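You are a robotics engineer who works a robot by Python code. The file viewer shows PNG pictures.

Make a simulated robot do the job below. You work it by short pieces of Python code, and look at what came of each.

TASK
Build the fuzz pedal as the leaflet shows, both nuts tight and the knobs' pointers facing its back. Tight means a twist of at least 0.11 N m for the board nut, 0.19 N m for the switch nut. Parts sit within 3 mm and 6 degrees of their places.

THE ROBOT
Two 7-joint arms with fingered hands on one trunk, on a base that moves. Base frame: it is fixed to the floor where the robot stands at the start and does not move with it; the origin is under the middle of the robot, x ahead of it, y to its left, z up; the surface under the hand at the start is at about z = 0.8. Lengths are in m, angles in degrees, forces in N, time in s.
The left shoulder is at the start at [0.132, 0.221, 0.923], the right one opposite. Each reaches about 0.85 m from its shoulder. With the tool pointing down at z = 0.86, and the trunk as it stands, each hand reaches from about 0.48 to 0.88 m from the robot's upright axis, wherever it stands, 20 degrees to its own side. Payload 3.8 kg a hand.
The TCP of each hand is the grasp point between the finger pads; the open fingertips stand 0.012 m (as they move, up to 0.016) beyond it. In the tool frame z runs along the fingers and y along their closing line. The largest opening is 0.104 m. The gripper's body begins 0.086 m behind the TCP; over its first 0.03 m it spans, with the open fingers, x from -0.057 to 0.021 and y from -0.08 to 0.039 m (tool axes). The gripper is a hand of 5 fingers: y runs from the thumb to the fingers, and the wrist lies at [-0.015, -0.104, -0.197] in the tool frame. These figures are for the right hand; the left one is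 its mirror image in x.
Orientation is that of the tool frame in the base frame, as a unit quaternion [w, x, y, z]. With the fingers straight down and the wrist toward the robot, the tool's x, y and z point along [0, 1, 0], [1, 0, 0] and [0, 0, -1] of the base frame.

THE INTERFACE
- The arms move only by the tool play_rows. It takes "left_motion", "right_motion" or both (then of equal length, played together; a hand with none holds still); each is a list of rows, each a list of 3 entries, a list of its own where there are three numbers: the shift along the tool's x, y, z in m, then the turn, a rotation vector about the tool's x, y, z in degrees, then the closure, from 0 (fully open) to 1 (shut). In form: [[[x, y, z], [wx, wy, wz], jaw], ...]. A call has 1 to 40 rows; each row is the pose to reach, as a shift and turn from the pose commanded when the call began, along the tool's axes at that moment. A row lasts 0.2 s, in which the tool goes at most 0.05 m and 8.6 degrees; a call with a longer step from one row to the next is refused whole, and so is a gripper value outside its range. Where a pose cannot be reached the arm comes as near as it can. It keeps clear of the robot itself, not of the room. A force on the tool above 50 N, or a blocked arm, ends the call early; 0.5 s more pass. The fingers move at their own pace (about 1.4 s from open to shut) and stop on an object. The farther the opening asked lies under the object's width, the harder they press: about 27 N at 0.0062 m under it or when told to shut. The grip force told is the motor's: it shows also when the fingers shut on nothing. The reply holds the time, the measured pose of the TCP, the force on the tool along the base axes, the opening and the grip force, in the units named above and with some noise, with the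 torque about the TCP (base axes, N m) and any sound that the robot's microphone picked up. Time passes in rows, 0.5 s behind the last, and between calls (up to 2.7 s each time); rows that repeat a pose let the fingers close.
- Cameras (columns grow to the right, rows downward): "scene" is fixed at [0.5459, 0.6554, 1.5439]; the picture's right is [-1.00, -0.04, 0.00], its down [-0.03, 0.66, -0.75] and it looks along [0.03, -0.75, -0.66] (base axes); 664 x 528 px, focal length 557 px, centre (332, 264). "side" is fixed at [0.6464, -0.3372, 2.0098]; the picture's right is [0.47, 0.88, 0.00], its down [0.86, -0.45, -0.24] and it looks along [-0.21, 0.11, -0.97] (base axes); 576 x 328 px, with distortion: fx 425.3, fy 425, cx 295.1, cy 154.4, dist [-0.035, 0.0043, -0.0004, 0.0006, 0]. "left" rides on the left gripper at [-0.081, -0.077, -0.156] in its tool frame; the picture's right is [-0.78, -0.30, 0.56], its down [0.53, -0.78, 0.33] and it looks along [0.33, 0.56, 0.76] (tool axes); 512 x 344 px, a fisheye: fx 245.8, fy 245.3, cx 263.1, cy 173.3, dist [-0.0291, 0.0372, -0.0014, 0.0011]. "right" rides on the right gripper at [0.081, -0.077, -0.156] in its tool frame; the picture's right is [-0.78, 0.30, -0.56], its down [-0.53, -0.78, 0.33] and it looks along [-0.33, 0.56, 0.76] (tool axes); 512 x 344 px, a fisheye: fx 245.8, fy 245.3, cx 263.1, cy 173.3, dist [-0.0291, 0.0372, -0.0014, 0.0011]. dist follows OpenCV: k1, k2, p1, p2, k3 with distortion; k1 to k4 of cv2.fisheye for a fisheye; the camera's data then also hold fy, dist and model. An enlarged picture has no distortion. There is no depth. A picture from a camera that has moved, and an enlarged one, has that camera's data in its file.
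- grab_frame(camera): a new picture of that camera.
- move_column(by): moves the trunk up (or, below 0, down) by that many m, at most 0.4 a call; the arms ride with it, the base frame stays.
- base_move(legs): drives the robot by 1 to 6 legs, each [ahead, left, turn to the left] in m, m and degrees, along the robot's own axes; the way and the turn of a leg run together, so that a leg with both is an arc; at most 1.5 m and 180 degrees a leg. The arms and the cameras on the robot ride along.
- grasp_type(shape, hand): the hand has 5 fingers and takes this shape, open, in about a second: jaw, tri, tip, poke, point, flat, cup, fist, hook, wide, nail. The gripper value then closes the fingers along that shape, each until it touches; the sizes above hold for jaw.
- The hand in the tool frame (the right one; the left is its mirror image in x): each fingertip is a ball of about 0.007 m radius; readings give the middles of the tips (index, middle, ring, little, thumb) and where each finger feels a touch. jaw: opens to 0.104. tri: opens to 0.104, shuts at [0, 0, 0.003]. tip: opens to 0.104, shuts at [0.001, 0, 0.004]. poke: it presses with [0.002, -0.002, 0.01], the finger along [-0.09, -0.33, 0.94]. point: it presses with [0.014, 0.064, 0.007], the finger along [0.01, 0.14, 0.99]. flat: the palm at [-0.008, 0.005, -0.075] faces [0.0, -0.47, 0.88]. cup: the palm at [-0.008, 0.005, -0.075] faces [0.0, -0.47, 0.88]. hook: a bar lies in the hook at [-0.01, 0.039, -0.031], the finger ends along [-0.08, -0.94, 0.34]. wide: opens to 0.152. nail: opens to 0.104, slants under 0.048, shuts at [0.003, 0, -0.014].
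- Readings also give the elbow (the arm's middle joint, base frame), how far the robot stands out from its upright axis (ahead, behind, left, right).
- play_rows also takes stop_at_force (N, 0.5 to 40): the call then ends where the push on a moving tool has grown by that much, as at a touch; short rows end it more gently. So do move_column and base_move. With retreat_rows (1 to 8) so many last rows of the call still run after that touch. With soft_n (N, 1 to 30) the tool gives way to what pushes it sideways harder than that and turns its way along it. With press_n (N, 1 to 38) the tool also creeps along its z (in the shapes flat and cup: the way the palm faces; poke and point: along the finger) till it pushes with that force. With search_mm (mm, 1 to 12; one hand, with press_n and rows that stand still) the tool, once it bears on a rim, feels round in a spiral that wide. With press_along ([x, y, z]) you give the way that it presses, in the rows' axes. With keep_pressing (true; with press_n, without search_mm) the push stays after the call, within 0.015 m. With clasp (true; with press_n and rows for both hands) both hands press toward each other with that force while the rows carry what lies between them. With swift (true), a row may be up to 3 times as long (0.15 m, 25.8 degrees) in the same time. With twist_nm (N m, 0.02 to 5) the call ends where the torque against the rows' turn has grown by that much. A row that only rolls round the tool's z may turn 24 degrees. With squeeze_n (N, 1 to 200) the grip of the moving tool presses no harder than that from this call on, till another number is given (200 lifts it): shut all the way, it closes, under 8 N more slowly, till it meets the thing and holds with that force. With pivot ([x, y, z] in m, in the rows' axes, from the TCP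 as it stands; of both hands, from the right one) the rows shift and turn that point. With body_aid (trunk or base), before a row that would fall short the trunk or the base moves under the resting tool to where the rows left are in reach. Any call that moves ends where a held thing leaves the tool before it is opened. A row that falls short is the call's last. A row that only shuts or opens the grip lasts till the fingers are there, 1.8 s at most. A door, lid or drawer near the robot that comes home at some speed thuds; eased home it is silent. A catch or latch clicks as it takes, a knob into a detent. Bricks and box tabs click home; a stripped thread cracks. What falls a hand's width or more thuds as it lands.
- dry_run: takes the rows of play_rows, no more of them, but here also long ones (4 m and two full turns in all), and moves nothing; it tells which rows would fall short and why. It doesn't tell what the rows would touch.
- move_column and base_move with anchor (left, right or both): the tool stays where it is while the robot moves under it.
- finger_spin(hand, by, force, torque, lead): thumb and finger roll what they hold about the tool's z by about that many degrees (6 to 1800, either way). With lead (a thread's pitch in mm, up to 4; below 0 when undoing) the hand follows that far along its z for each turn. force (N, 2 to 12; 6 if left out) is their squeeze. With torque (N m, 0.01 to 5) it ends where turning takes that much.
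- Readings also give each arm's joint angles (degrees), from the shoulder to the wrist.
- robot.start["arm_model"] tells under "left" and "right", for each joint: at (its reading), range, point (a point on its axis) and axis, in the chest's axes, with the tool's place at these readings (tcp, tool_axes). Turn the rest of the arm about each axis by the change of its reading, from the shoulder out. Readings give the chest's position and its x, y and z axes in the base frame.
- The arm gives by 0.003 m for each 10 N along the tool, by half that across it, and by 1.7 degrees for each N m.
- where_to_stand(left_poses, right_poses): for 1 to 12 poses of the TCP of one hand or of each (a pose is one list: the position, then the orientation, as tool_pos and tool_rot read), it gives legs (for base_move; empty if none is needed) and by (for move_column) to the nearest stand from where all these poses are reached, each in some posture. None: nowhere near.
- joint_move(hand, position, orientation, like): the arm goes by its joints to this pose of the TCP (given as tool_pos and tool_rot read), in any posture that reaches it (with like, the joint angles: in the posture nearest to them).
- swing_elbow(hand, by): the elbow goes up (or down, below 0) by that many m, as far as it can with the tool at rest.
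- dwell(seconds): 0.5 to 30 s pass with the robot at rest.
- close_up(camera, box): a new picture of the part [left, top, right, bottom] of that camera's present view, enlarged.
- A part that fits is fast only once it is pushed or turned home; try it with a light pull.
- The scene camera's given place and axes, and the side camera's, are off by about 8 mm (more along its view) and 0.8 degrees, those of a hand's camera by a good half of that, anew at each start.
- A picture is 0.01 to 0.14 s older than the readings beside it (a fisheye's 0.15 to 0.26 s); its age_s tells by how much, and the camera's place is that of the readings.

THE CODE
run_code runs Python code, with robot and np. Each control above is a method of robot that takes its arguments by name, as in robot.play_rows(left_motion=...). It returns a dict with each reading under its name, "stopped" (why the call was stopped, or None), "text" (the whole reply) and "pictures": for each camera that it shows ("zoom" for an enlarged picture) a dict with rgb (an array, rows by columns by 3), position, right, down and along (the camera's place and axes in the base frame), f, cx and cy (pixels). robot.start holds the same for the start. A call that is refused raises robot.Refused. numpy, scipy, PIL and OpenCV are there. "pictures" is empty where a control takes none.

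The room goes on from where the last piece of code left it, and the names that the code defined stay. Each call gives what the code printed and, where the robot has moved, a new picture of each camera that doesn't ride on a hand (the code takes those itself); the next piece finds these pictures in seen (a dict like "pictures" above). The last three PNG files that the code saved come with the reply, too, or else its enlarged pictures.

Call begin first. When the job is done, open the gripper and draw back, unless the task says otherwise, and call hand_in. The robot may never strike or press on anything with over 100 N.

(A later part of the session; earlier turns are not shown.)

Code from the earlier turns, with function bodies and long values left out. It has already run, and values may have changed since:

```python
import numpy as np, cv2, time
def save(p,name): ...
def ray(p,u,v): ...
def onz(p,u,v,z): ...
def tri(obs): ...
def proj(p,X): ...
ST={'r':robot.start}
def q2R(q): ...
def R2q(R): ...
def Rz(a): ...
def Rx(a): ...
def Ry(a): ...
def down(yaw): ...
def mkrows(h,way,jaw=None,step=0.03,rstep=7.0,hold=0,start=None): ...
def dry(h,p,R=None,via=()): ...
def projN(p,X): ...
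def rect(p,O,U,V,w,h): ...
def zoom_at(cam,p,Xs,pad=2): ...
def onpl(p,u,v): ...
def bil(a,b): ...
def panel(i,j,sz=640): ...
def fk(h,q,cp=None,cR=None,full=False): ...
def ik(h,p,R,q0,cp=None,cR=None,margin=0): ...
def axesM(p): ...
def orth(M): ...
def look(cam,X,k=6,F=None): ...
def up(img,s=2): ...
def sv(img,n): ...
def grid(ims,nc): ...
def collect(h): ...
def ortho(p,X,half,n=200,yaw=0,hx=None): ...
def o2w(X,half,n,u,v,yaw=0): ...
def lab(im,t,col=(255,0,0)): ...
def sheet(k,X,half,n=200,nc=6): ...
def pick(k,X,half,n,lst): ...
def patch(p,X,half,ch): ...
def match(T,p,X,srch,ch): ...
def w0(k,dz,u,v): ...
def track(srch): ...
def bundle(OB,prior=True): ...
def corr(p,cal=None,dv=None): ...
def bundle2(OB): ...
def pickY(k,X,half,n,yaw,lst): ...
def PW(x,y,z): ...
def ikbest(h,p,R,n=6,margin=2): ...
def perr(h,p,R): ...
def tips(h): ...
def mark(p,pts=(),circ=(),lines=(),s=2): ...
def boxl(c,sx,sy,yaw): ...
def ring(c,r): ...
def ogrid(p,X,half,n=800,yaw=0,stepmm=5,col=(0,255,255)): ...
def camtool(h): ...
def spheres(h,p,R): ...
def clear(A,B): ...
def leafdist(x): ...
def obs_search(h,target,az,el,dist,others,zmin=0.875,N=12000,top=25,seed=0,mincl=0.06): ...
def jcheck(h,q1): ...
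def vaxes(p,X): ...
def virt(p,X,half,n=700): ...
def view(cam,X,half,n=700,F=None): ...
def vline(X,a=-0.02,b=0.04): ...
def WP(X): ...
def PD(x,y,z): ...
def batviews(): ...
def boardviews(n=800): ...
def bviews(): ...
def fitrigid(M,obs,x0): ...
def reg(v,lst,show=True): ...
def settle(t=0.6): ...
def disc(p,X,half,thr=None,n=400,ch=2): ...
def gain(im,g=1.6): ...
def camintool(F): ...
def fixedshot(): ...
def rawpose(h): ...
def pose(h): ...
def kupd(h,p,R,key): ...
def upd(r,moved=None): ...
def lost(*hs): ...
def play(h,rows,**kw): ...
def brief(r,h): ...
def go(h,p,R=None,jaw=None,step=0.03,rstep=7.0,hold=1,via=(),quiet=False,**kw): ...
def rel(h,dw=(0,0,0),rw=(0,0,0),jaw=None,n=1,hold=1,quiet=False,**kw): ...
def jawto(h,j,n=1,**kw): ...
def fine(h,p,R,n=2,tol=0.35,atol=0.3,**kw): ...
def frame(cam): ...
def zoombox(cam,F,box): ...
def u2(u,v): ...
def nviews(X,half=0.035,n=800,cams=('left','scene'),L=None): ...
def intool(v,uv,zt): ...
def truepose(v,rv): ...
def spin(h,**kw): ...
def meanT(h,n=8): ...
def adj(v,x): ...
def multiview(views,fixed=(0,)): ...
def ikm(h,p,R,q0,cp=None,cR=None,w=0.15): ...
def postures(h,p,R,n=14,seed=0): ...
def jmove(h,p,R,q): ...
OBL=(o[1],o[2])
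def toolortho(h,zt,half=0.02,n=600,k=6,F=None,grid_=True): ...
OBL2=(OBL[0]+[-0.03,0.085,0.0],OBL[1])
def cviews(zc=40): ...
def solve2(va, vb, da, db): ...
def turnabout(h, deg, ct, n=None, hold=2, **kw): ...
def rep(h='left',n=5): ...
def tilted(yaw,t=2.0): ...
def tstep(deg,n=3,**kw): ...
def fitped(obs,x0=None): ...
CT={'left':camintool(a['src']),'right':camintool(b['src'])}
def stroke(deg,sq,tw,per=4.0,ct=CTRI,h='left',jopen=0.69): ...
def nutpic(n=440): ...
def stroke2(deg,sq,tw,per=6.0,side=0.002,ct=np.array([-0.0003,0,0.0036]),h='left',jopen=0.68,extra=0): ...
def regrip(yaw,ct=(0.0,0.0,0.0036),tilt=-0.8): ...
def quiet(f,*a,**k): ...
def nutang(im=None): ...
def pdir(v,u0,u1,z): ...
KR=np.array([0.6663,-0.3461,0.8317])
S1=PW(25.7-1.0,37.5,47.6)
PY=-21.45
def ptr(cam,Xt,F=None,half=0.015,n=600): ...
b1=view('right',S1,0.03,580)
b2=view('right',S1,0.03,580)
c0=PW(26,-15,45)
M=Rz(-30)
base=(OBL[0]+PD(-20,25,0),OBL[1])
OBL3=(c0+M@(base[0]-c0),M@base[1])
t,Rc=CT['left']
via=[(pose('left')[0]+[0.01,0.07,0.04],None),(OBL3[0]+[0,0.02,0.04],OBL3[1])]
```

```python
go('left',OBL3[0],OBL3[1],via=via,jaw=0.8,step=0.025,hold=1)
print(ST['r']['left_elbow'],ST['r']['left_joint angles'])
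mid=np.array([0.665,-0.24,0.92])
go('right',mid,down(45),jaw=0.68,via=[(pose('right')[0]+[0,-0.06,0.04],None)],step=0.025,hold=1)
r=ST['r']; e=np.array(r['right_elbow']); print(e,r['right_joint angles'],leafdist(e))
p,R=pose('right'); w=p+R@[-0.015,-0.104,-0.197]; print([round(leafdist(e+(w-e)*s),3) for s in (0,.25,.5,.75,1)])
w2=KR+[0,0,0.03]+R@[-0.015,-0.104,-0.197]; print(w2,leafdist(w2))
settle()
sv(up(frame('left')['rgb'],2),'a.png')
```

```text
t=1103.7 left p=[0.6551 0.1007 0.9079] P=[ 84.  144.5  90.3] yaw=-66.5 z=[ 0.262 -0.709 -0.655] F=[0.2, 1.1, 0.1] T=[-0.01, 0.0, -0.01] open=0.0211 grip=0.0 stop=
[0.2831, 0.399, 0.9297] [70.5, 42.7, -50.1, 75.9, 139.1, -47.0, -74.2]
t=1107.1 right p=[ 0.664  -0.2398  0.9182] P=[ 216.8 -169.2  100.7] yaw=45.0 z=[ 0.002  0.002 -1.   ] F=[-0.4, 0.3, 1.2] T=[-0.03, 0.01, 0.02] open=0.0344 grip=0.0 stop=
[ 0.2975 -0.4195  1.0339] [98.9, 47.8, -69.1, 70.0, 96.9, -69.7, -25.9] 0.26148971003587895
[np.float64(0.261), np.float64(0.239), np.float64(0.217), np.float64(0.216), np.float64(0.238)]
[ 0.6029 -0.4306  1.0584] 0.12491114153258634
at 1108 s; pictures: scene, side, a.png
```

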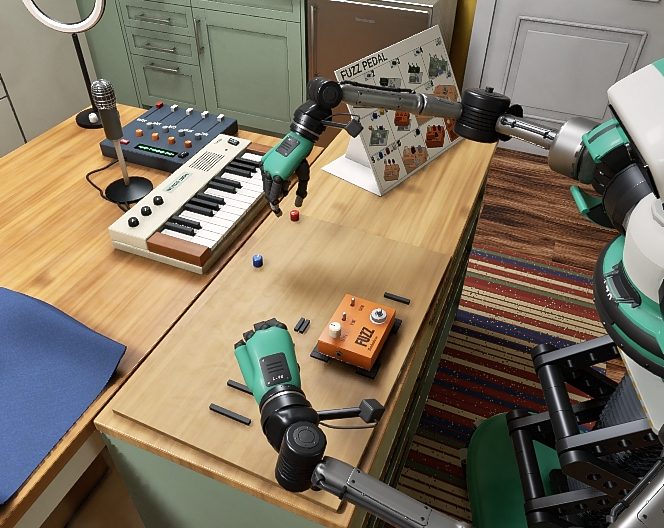

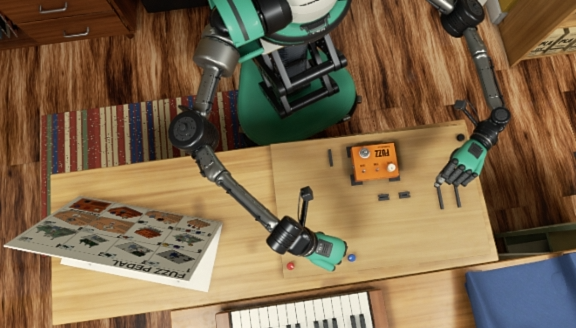

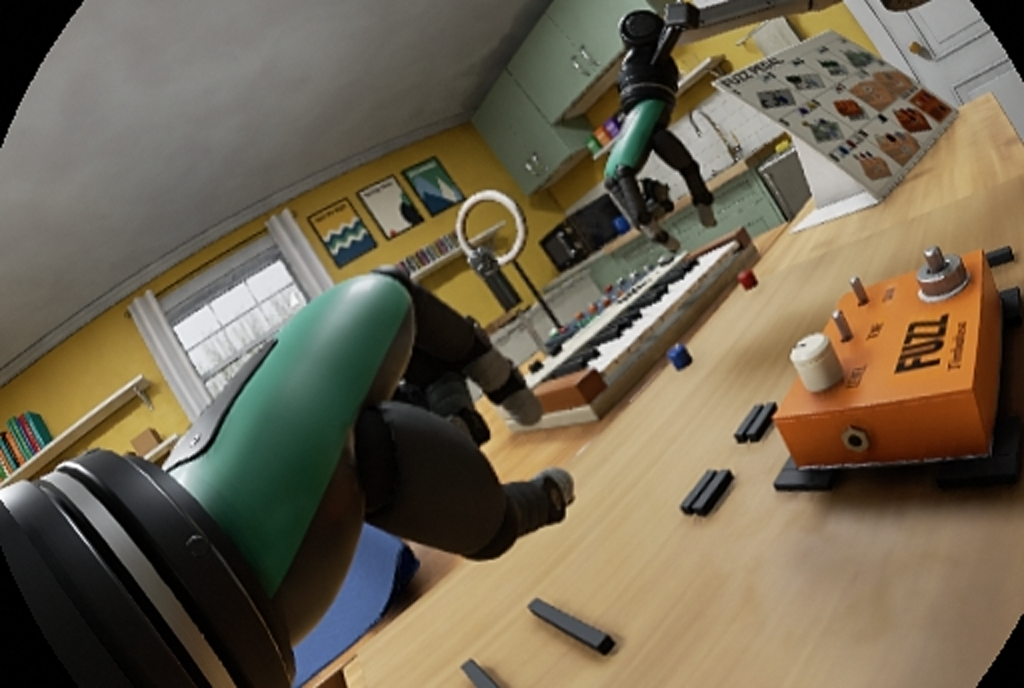

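```python
go('right',KR+[0,0,0.075],down(45),step=0.02,hold=0)
go('right',KR+[0,0,0.03],down(45),step=0.012,hold=2)
r=ST['r']; e=np.array(r['right_elbow']); p,R=pose('right'); w=p+R@[-0.015,-0.104,-0.197]; print(e,r['right_joint angles'],[round(leafdist(e+(w-e)*s),3) for s in (0,.25,.5,.75,1)])
settle()
a,b,c=nviews(KR,0.03,580,cams=('right','left','scene'),L=[vline(KR,-0.02,0.01)])
p,R=pose('right')
sv(toolortho('right',p[2]-0.832,0.025,700),'b.png'); print(ST['r']['right_fingertips'])
```

```text
t=1110.0 right p=[ 0.6671 -0.3466  0.9075] P=[ 258.7 -267.5   89.9] yaw=45.0 z=[-0.001  0.001 -1.   ] F=[-0.3, -0.2, 0.4] T=[-0.05, 0.01, 0.0] open=0.0344 grip=0.1 stop=
t=1111.3 right p=[ 0.6665 -0.3467  0.8615] P=[ 258.2 -267.8   43.9] yaw=45.0 z=[-0.     0.001 -1.   ] F=[0.13, 0.1, -0.29] T=[0.01, -0.01, 0.02] open=0.0344 grip=0.1 stop=
[ 0.281  -0.433   1.0137] [93.6, 51.0, -68.1, 56.6, 103.1, -69.7, -45.0] [np.float64(0.255), np.float64(0.21), np.float64(0.167), np.float64(0.125), np.float64(0.125)]
[[0.0007, 0.0245, 0.0033], [-0.0087, -0.0039, -0.0468], [-0.0248, -0.0081, -0.0559], [-0.0364, -0.0075, -0.0622], [-0.0004, -0.0249, 0.0022]]
at 1112 s; pictures: scene, side, a.png, b.png
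```

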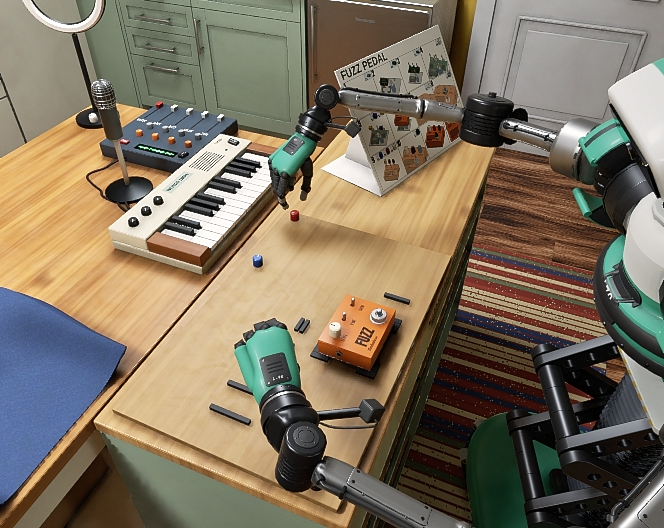

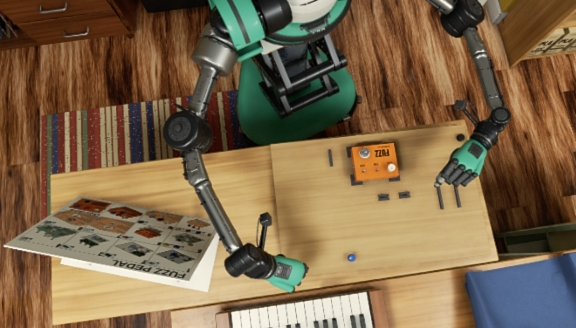

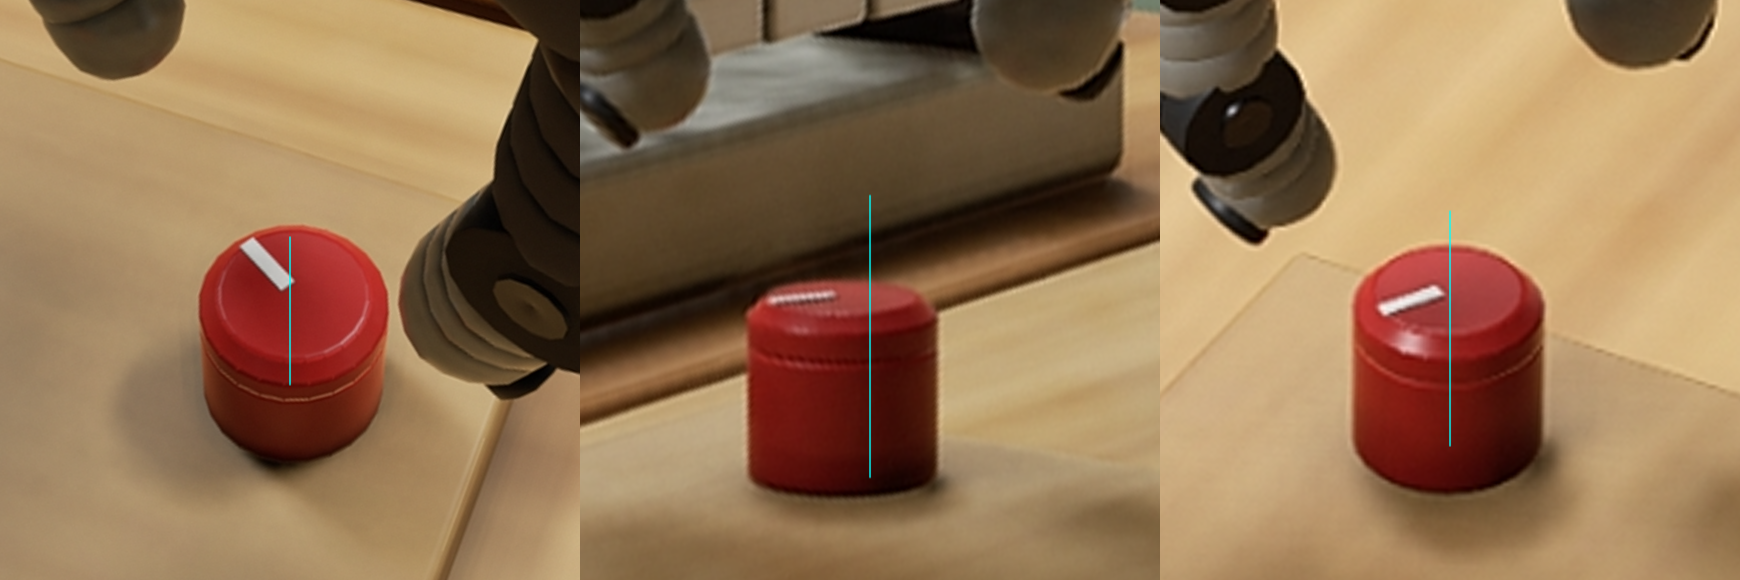

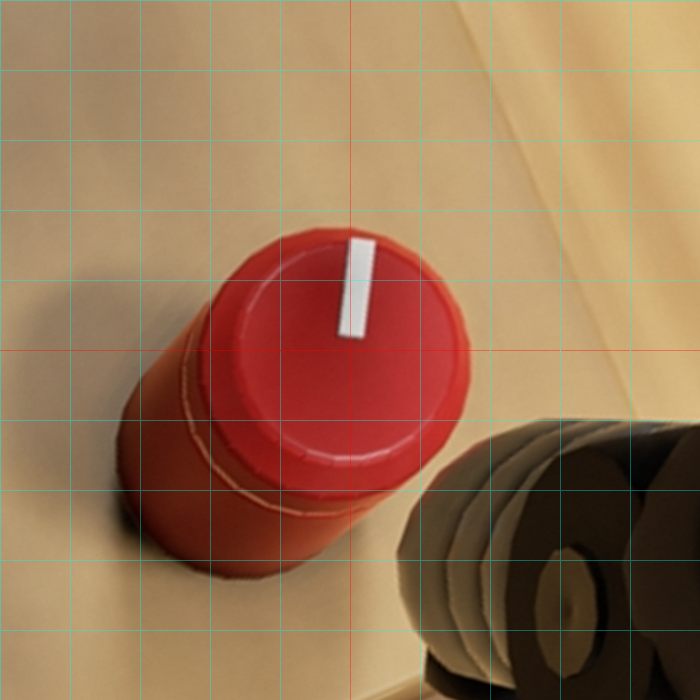

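```python
p,R=pose('right')
kc=p+R@np.array([0.0002,0.0,p[2]-0.832]); print(kc)
pg=kc-R@np.array([0.0,-0.0008,0]); pg[2]=0.8275
go('right',pg,down(45),step=0.006,hold=2,stop_at_force=2.5)
r=jawto('right',1.0,n=2,squeeze_n=8); brief(r,'right'); print(r.get('right_touch'),r['right_fingertips'])
r=rel('right',[0,0,0.015],n=3,hold=2); print(r.get('right_touch'))
settle()
p,R=pose('right'); Xk=p+R@[0,-0.001,0.005]
a,b,c=nviews(Xk,0.03,580,cams=('right','left','scene'),L=[vline(Xk,-0.015,0.015)])
sv(toolortho('right',-0.005,0.025,700),'b.png')
```

```text
[ 0.6657 -0.3463  0.832 ]
t=1113.8 right p=[ 0.6667 -0.3459  0.8281] P=[ 258.1 -267.    10.5] yaw=45.0 z=[-0.    -0.003 -1.   ] F=[0.18, -0.23, 0.46] T=[0.0, 0.0, 0.01] open=0.0344 grip=0.1 stop=
t=1115.3 right p=[ 0.6667 -0.3459  0.8281] P=[ 258.1 -267.    10.5] yaw=45.0 z=[-0.    -0.003 -1.   ] F=[-0.12, 0.02, 0.1] T=[0.03, 0.01, 0.03] open=0.0185 grip=8.5 stop=
[[-0.0009, 0.0107, 0.0023], None, None, None, [0.0002, -0.0085, 0.0017]] [[0.0001, 0.015, 0.0024], [-0.0089, -0.0039, -0.0515], [-0.0243, -0.0069, -0.0593], [-0.0366, -0.0075, -0.0653], [-0.0005, -0.0149, 0.0011]]
t=1116.5 right p=[ 0.6664 -0.3455  0.8429] P=[ 257.7 -266.8   25.3] yaw=45.0 z=[ 0.    -0.004 -1.   ] F=[0.0, -0.32, 0.09] T=[0.01, 0.0, -0.01] open=0.0173 grip=7.9 stop=
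[[-0.0002, 0.0099, 0.0026], None, None, None, [0.0017, -0.0086, 0.0021]]
at 1117 s; pictures: scene, side, a.png, b.png
```

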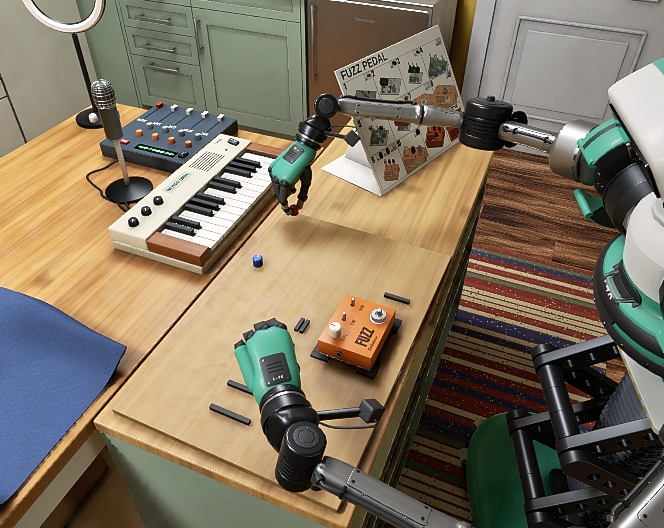

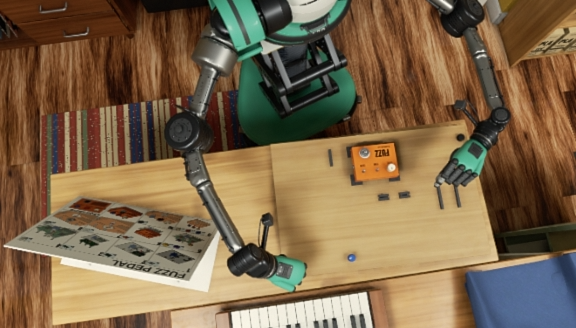

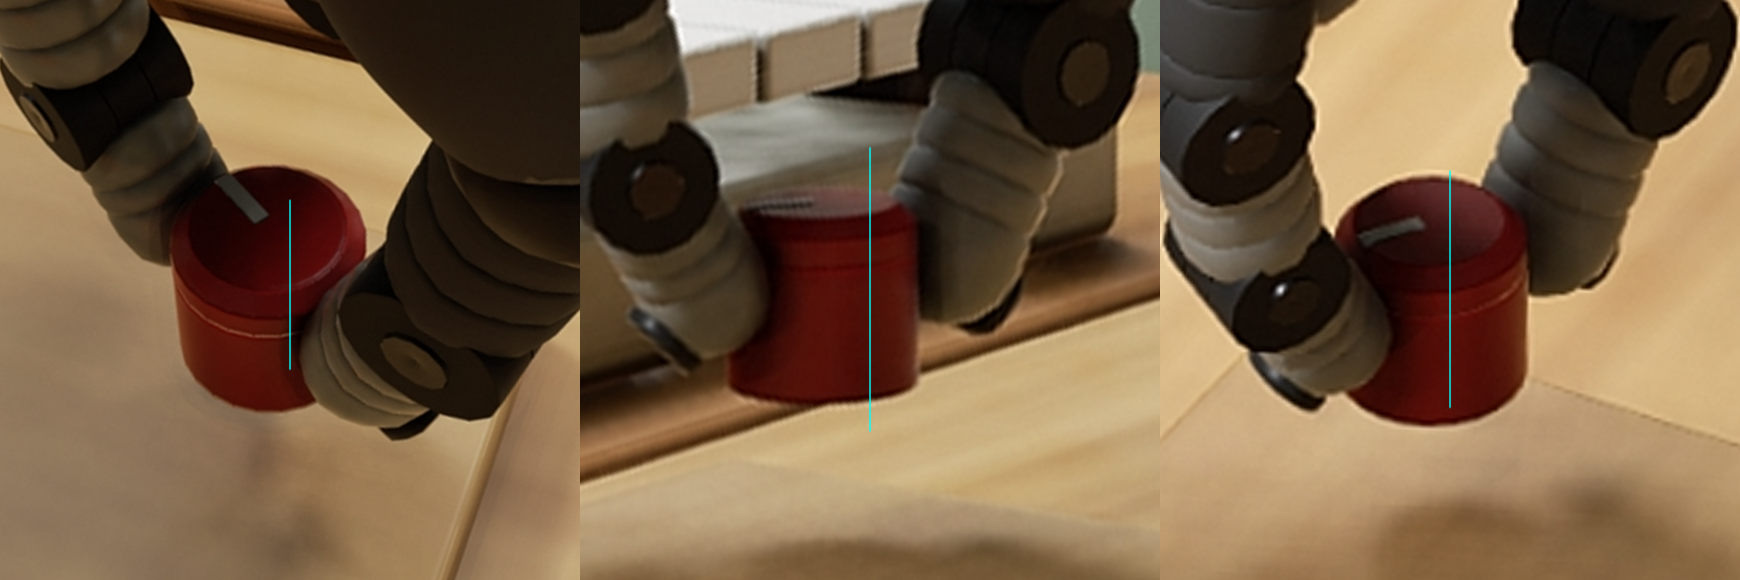

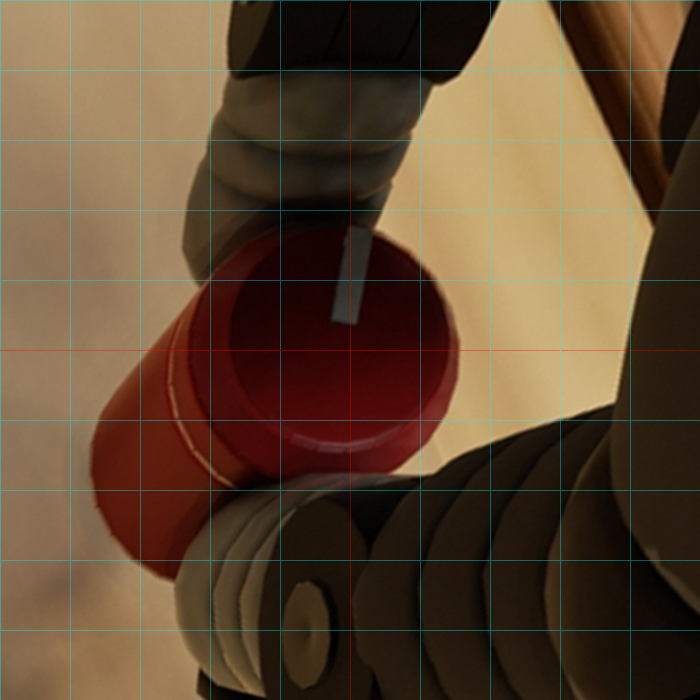

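```python
p,R=pose('right'); kb=np.array([0.0007,0.0008,0.0148])
Rk=down(PY+9); S2=PW(25.2,-0.3,47.6)
pt=S2+[0,0,0.004]-Rk@kb
print(dry('right',pt,Rk,via=[([p[0],p[1],0.915],R),([pt[0],pt[1],0.915],Rk)]))
go('right',[p[0],p[1],0.915],R,step=0.015,hold=0)
go('right',[pt[0],pt[1],0.915],Rk,step=0.018,rstep=4,hold=1)
print(ST['r']['right_elbow'],ST['r']['right_joint angles'],ST['r']['right_gripper_force'])
go('right',pt,Rk,step=0.006,hold=2)
settle()
a,b,c=nviews(S2,0.028,580,cams=('right','left','scene'),L=[vline(S2,-0.016,0.025)])
F=frame('right'); p,R=F['tool']
Xc2=PW(15,0,32); z=view('right',Xc2,0.07,900,F=F)['src']
sv(np.hstack([ogrid(z,Xc2,0.07,840,PY,10),ptr('right',p+R@[0.0007,0.001,-0.005],F,n=840)]),'b.png')
```

```text
every row is in reach
right fingertips at the last pose, as now bent (base frame): [[0.56, -0.017, 0.881], [0.541, -0.021, 0.944], [0.536, -0.038, 0.951], [0.532, -0.049, 0.956], [0.531, -0.011, 0.883]]
t=1118.6 right p=[ 0.6664 -0.3453  0.9149] P=[ 257.7 -266.5   97.3] yaw=45.0 z=[-0.001 -0.007 -1.   ] F=[0.8, 0.6, -0.7] T=[-0.03, 0.0, 0.02] open=0.0173 grip=8.1 stop=
t=1123.5 right p=[ 0.5464 -0.013   0.9153] P=[24.4 -1.1 97.7] yaw=-11.9 z=[ 0.001  0.001 -1.   ] F=[0.3, -0.5, -0.1] T=[-0.01, 0.01, -0.01] open=0.0173 grip=7.7 stop=
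[0.3521, -0.333, 1.0627] [106.8, 27.3, -81.8, 105.4, 57.2, -96.1, 85.5] 7.7
t=1125.2 right p=[ 0.5459 -0.0127  0.8841] P=[23.8 -1.1 66.5] yaw=-12.5 z=[-0.001 -0.001 -1.   ] F=[-0.14, -0.13, -0.41] T=[0.0, -0.02, 0.0] open=0.0173 grip=7.9 stop=
at 1126 s; pictures: scene, side, a.png, b.png
```

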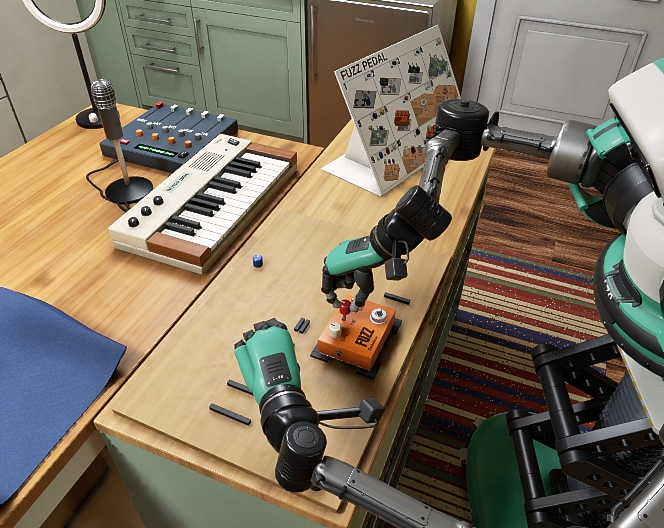

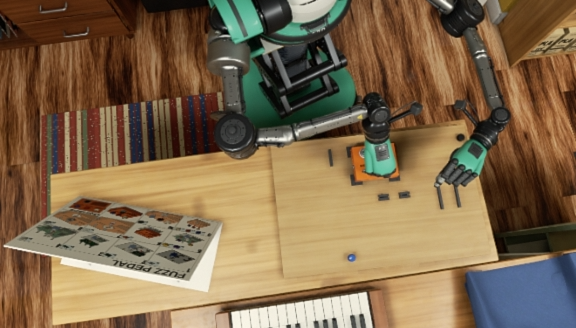

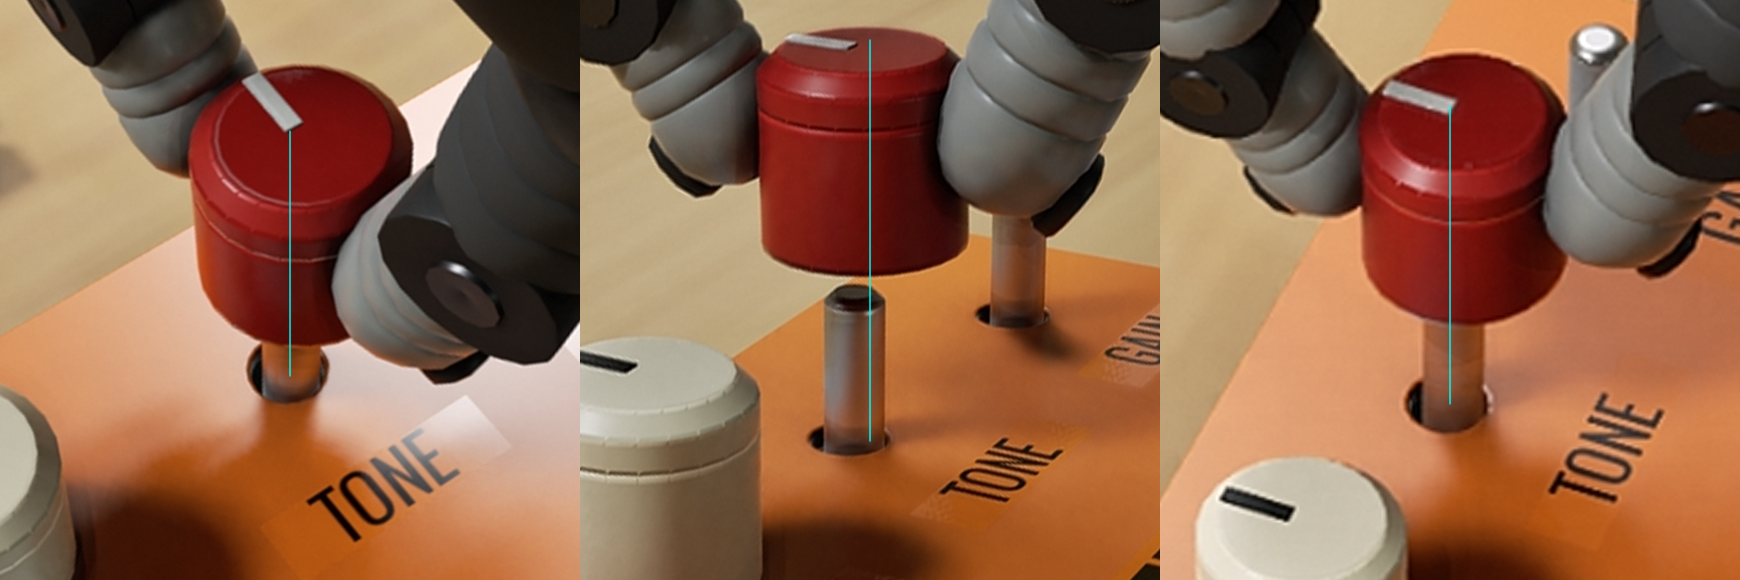

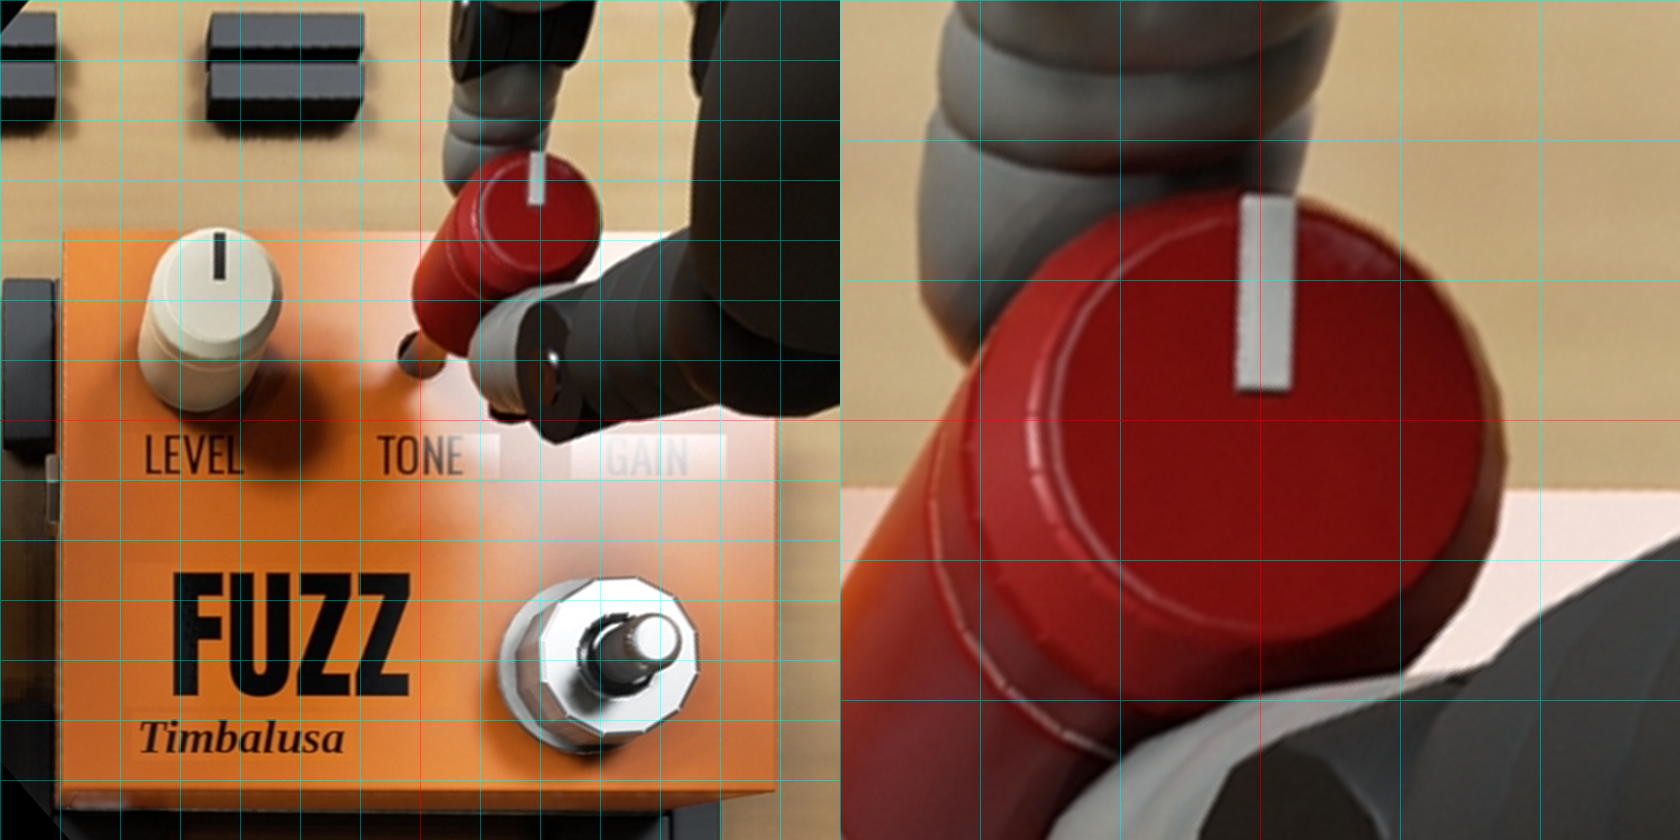

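```python
r=turnabout('right',1.4,[0.0007,0.001,0.01],n=1,hold=1)
rel('right',PD(1.05,0.15,-2),n=2,hold=2)
settle()
a,b,c=nviews(S2,0.028,580,cams=('right','left','scene'),L=[vline(S2,-0.016,0.025)])
```

```text
t=1127.2 right p=[ 0.5463 -0.0135  0.8827] P=[24.5 -1.6 65.1] yaw=-11.3 z=[ 0.002 -0.003 -1.   ] F=[-0.26, -0.06, -0.45] T=[0.0, -0.03, -0.02] open=0.0173 grip=8.3 stop=
at 1128 s; pictures: scene, side, a.png
```

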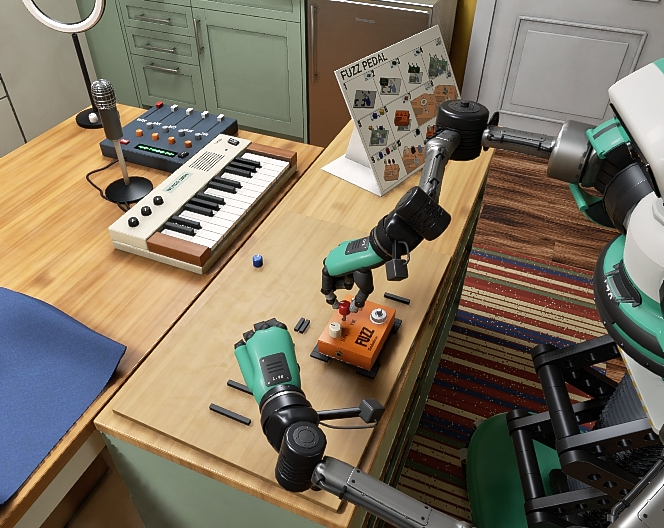

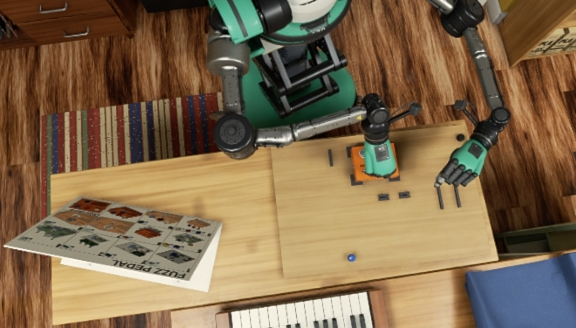

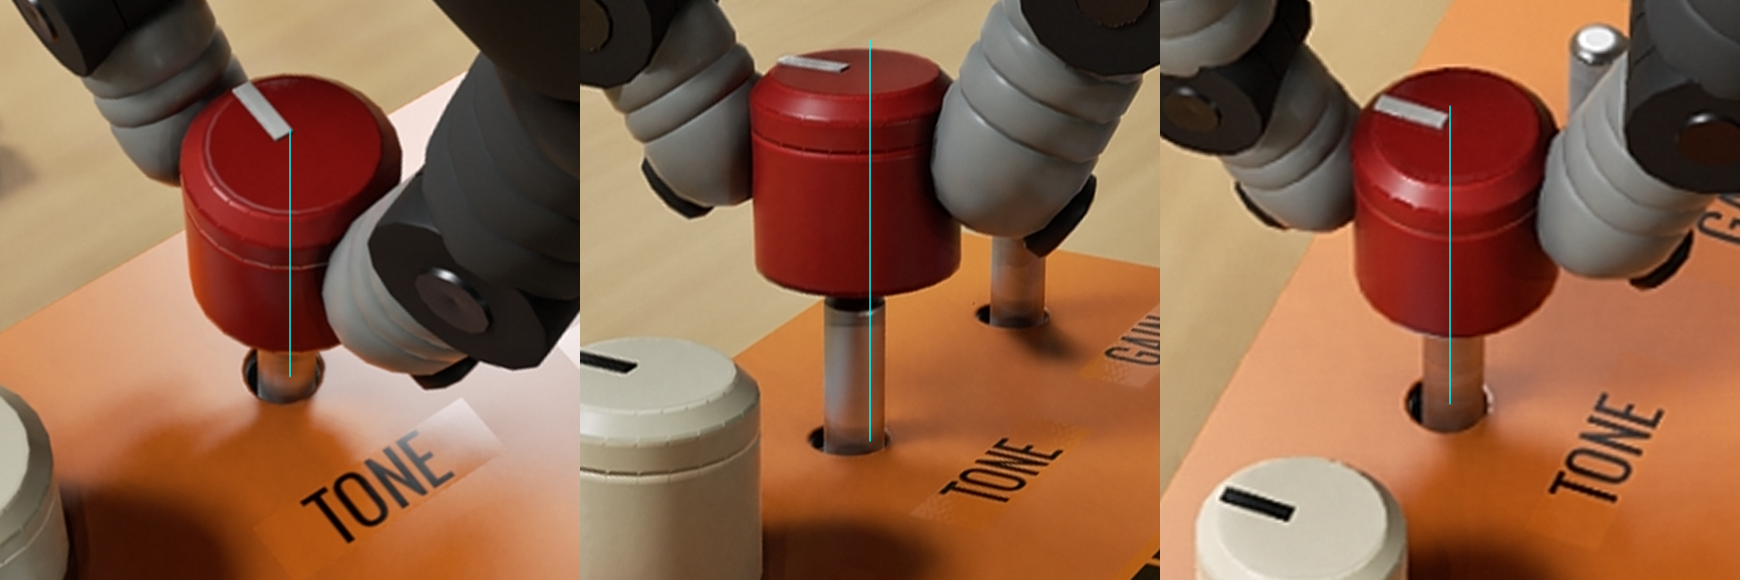

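```python
rel('right',PD(0.25,0.35,0),n=1,hold=1)
r=rel('right',[0,0,-0.010],n=12,hold=1,stop_at_force=2); print(r.get('heard'),r['stopped'])
if not r['stopped']:
    r=rel('right',[0,0,-0.0055],n=7,hold=1,stop_at_force=2); print(r.get('heard'),r['stopped'],r.get('right_touch'))
settle(); print(ST['r']['right_mean force'])
a,b,c=nviews(S2,0.028,580,cams=('right','left','scene'),L=[vline(S2,-0.016,0.025)])
F=frame('right'); p,R=F['tool']
z=view('right',Xc2,0.07,900,F=F)['src']
sv(np.hstack([ogrid(z,Xc2,0.07,840,PY,10),ptr('right',p+R@[0.0007,0.001,-0.005],F,n=840)]),'b.png')
```

```text
t=1128.4 right p=[ 0.5469 -0.0134  0.883 ] P=[25.  -1.4 65.4] yaw=-11.4 z=[ 0.001 -0.004 -1.   ] F=[-0.3, 0.5, 0.2] T=[0.02, 0.03, 0.01] open=0.0158 grip=8.2 stop=
t=1131.4 right p=[ 0.547  -0.0136  0.8729] P=[25.2 -1.5 55.3] yaw=-11.4 z=[ 0.002 -0.004 -1.   ] F=[0.7, 1.1, -0.4] T=[0.0, 0.02, 0.01] open=0.0155 grip=8.3 stop=
None None
t=1133.5 right p=[ 0.5467 -0.0135  0.8674] P=[24.9 -1.5 49.9] yaw=-11.4 z=[ 0.002 -0.004 -1.   ] F=[-1.3, 0.7, -0.5] T=[-0.03, 0.02, -0.02] open=0.0154 grip=8.3 stop=
None None [[0.0002, 0.0104, 0.0026], None, None, None, [0.0015, -0.0099, 0.0021]]
[-0.18, 0.3, -0.17]
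at 1134 s; pictures: scene, side, a.png, b.png
```

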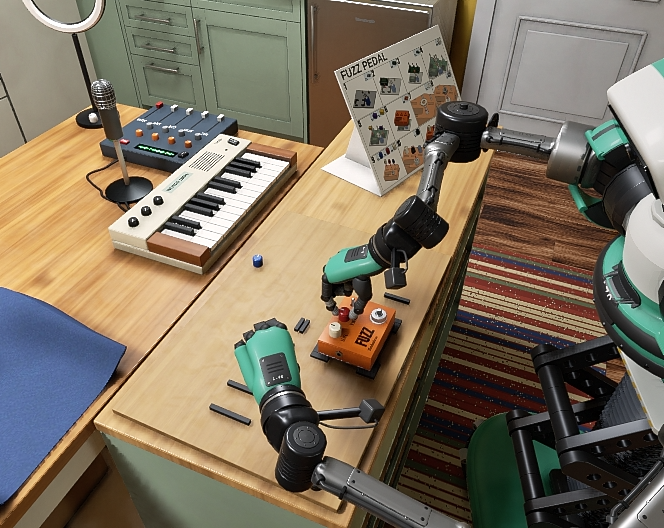

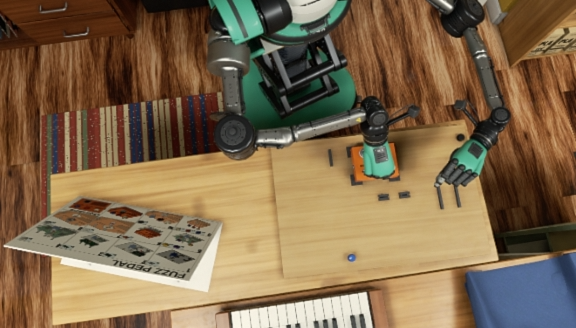

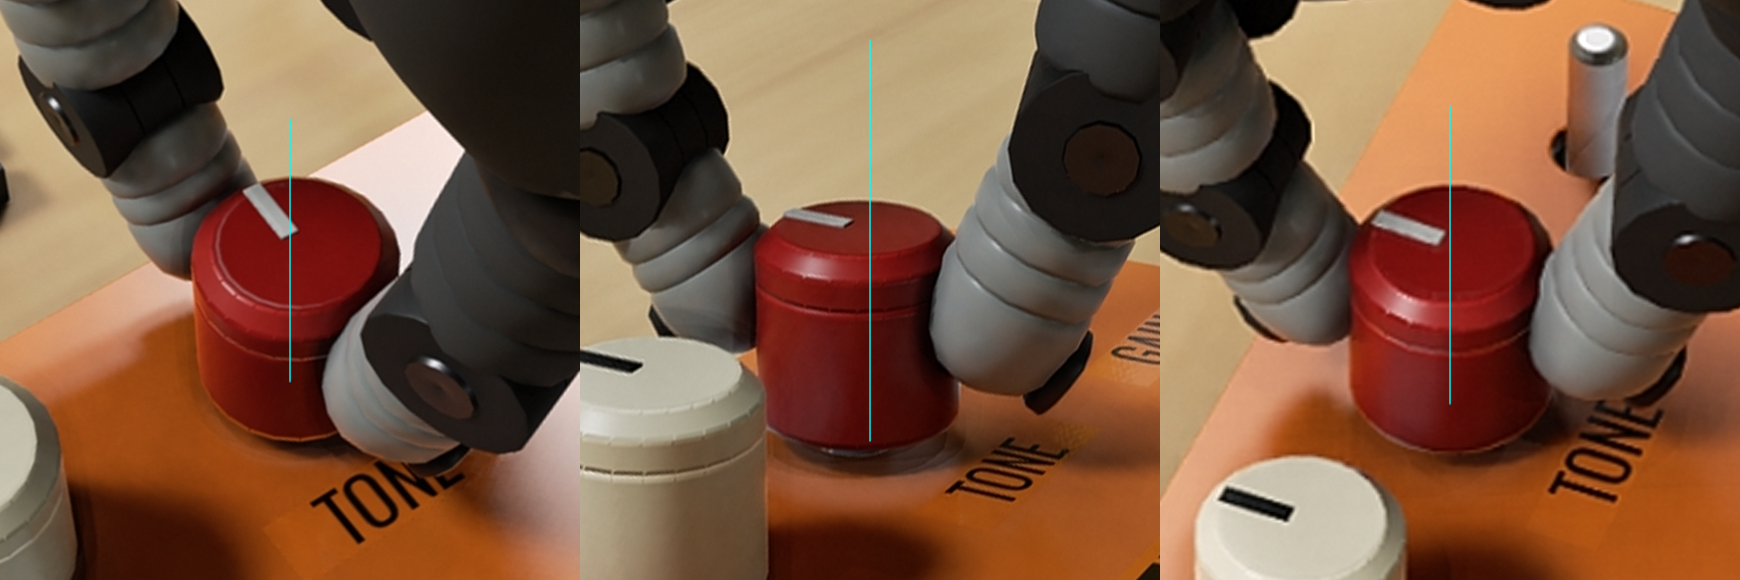

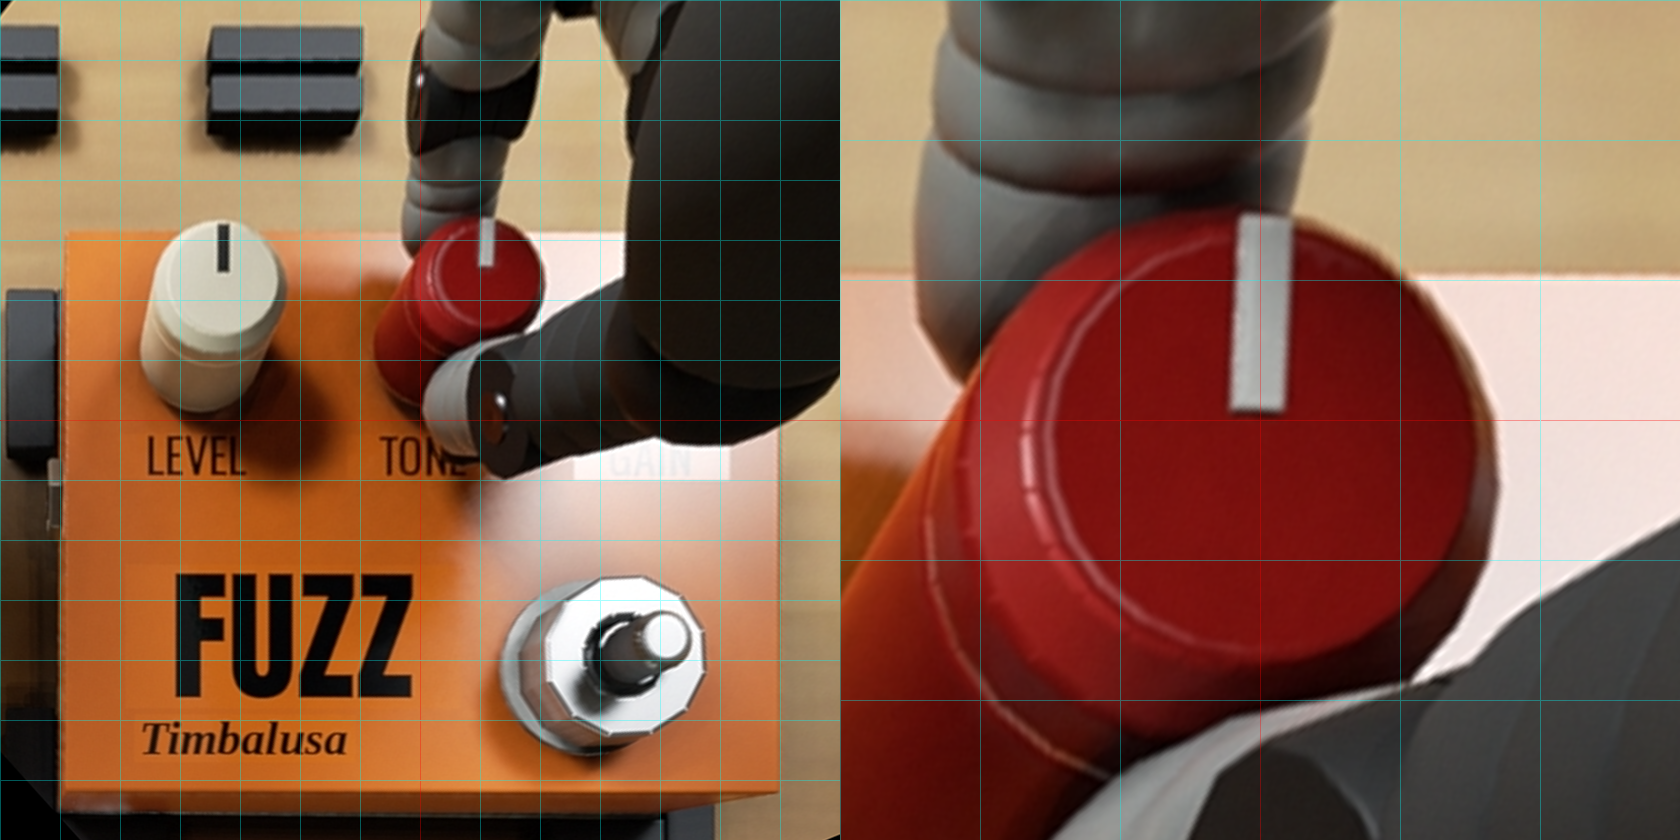

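```python
r=turnabout('right',2.8,[0.0009,0.0003,0.01],n=2,hold=1)
r=rel('right',[0,0,-0.002],n=3,hold=1,stop_at_force=1.5); print(r.get('heard'),r['stopped'])
settle(); print(ST['r']['right_mean force'])
F=frame('right'); p,R=F['tool']
z=view('right',Xc2,0.07,900,F=F)['src']
sv(np.hstack([ogrid(z,Xc2,0.07,840,PY,10),ptr('right',p+R@[0.0007,0.001,-0.005],F,n=840)]),'b.png')
```

```text
t=1135.8 right p=[ 0.5468 -0.0136  0.8652] P=[25.  -1.6 47.6] yaw=-8.5 z=[-0.    -0.001 -1.   ] F=[0.3, 0.2, 0.2] T=[0.0, -0.02, 0.02] open=0.0154 grip=7.6 stop=
None None
[-0.18, 0.1, 0.17]
at 1136 s; pictures: scene, side, b.png
```

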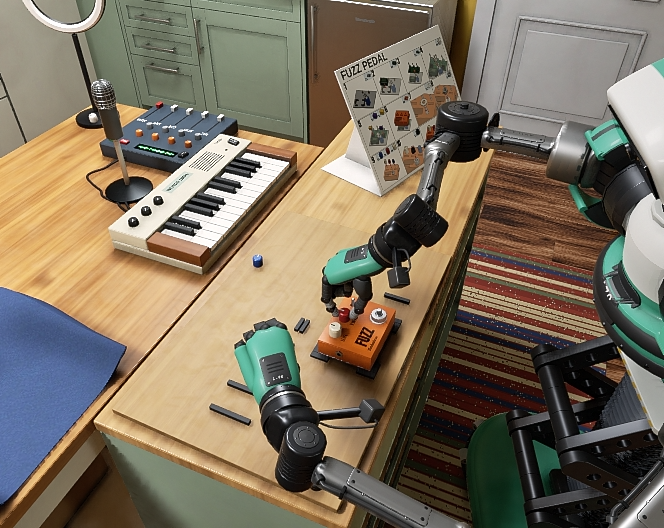

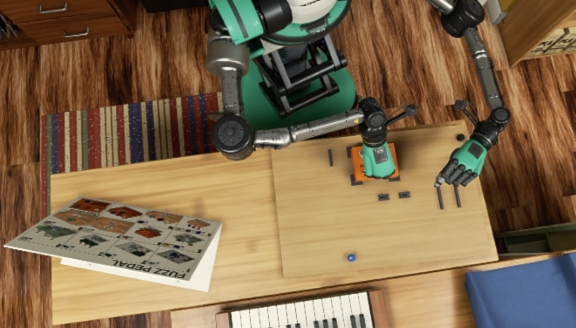

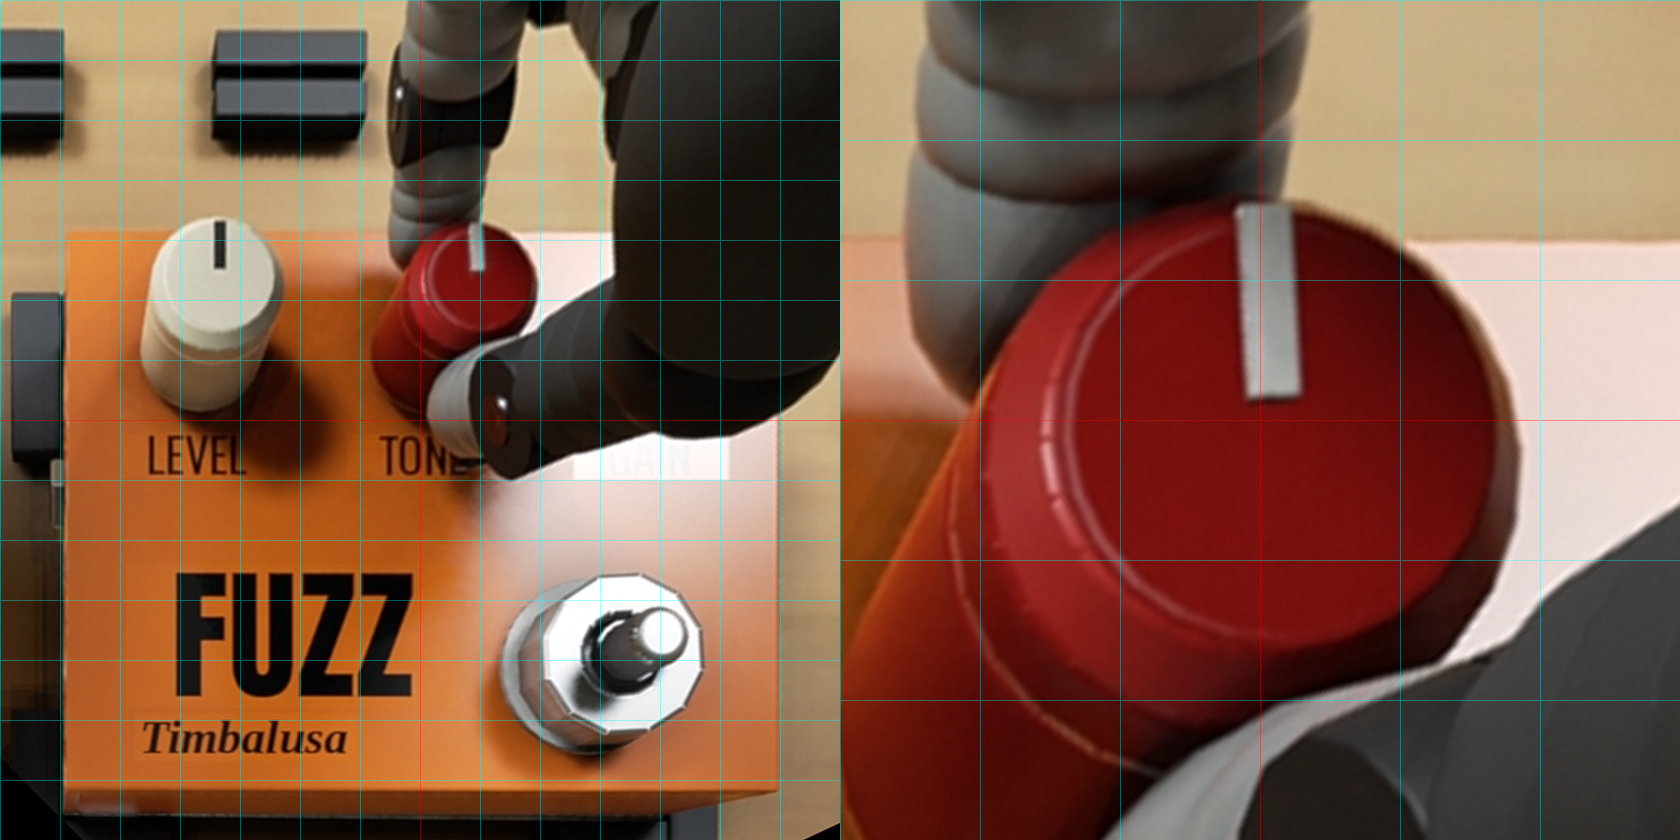

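```python
r=turnabout('right',-2.5,[0.0003,0.0006,0.01],n=2,hold=1)
r=rel('right',[0,0,-0.001],n=2,hold=1,stop_at_force=1.5); print(r.get('heard'),r['stopped'])
settle(); print(ST['r']['right_mean force'])
F=frame('right'); p,R=F['tool']
sv(ptr('right',p+R@[0.0007,0.001,-0.005],F,n=700),'b.png')
```

```text
extra: {'heard': 'snap'}
t=1138.3 right p=[ 0.5464 -0.0152  0.8653] P=[25.2 -3.2 47.7] yaw=-11.0 z=[ 0.004 -0.002 -1.   ] F=[0.9, 1.3, 1.8] T=[-0.02, -0.02, 0.03] open=0.0162 grip=8.0 stop=stopped in row 3 (right hand): the force on the tool changed by as muc
snap stopped in row 3 (right hand): the force on the tool changed by as much as was asked; the commanded pose now lies on the row's line, as far along as the tool got
[0.52, 1.91, 1.58]
at 1139 s; pictures: scene, side, b.png
```

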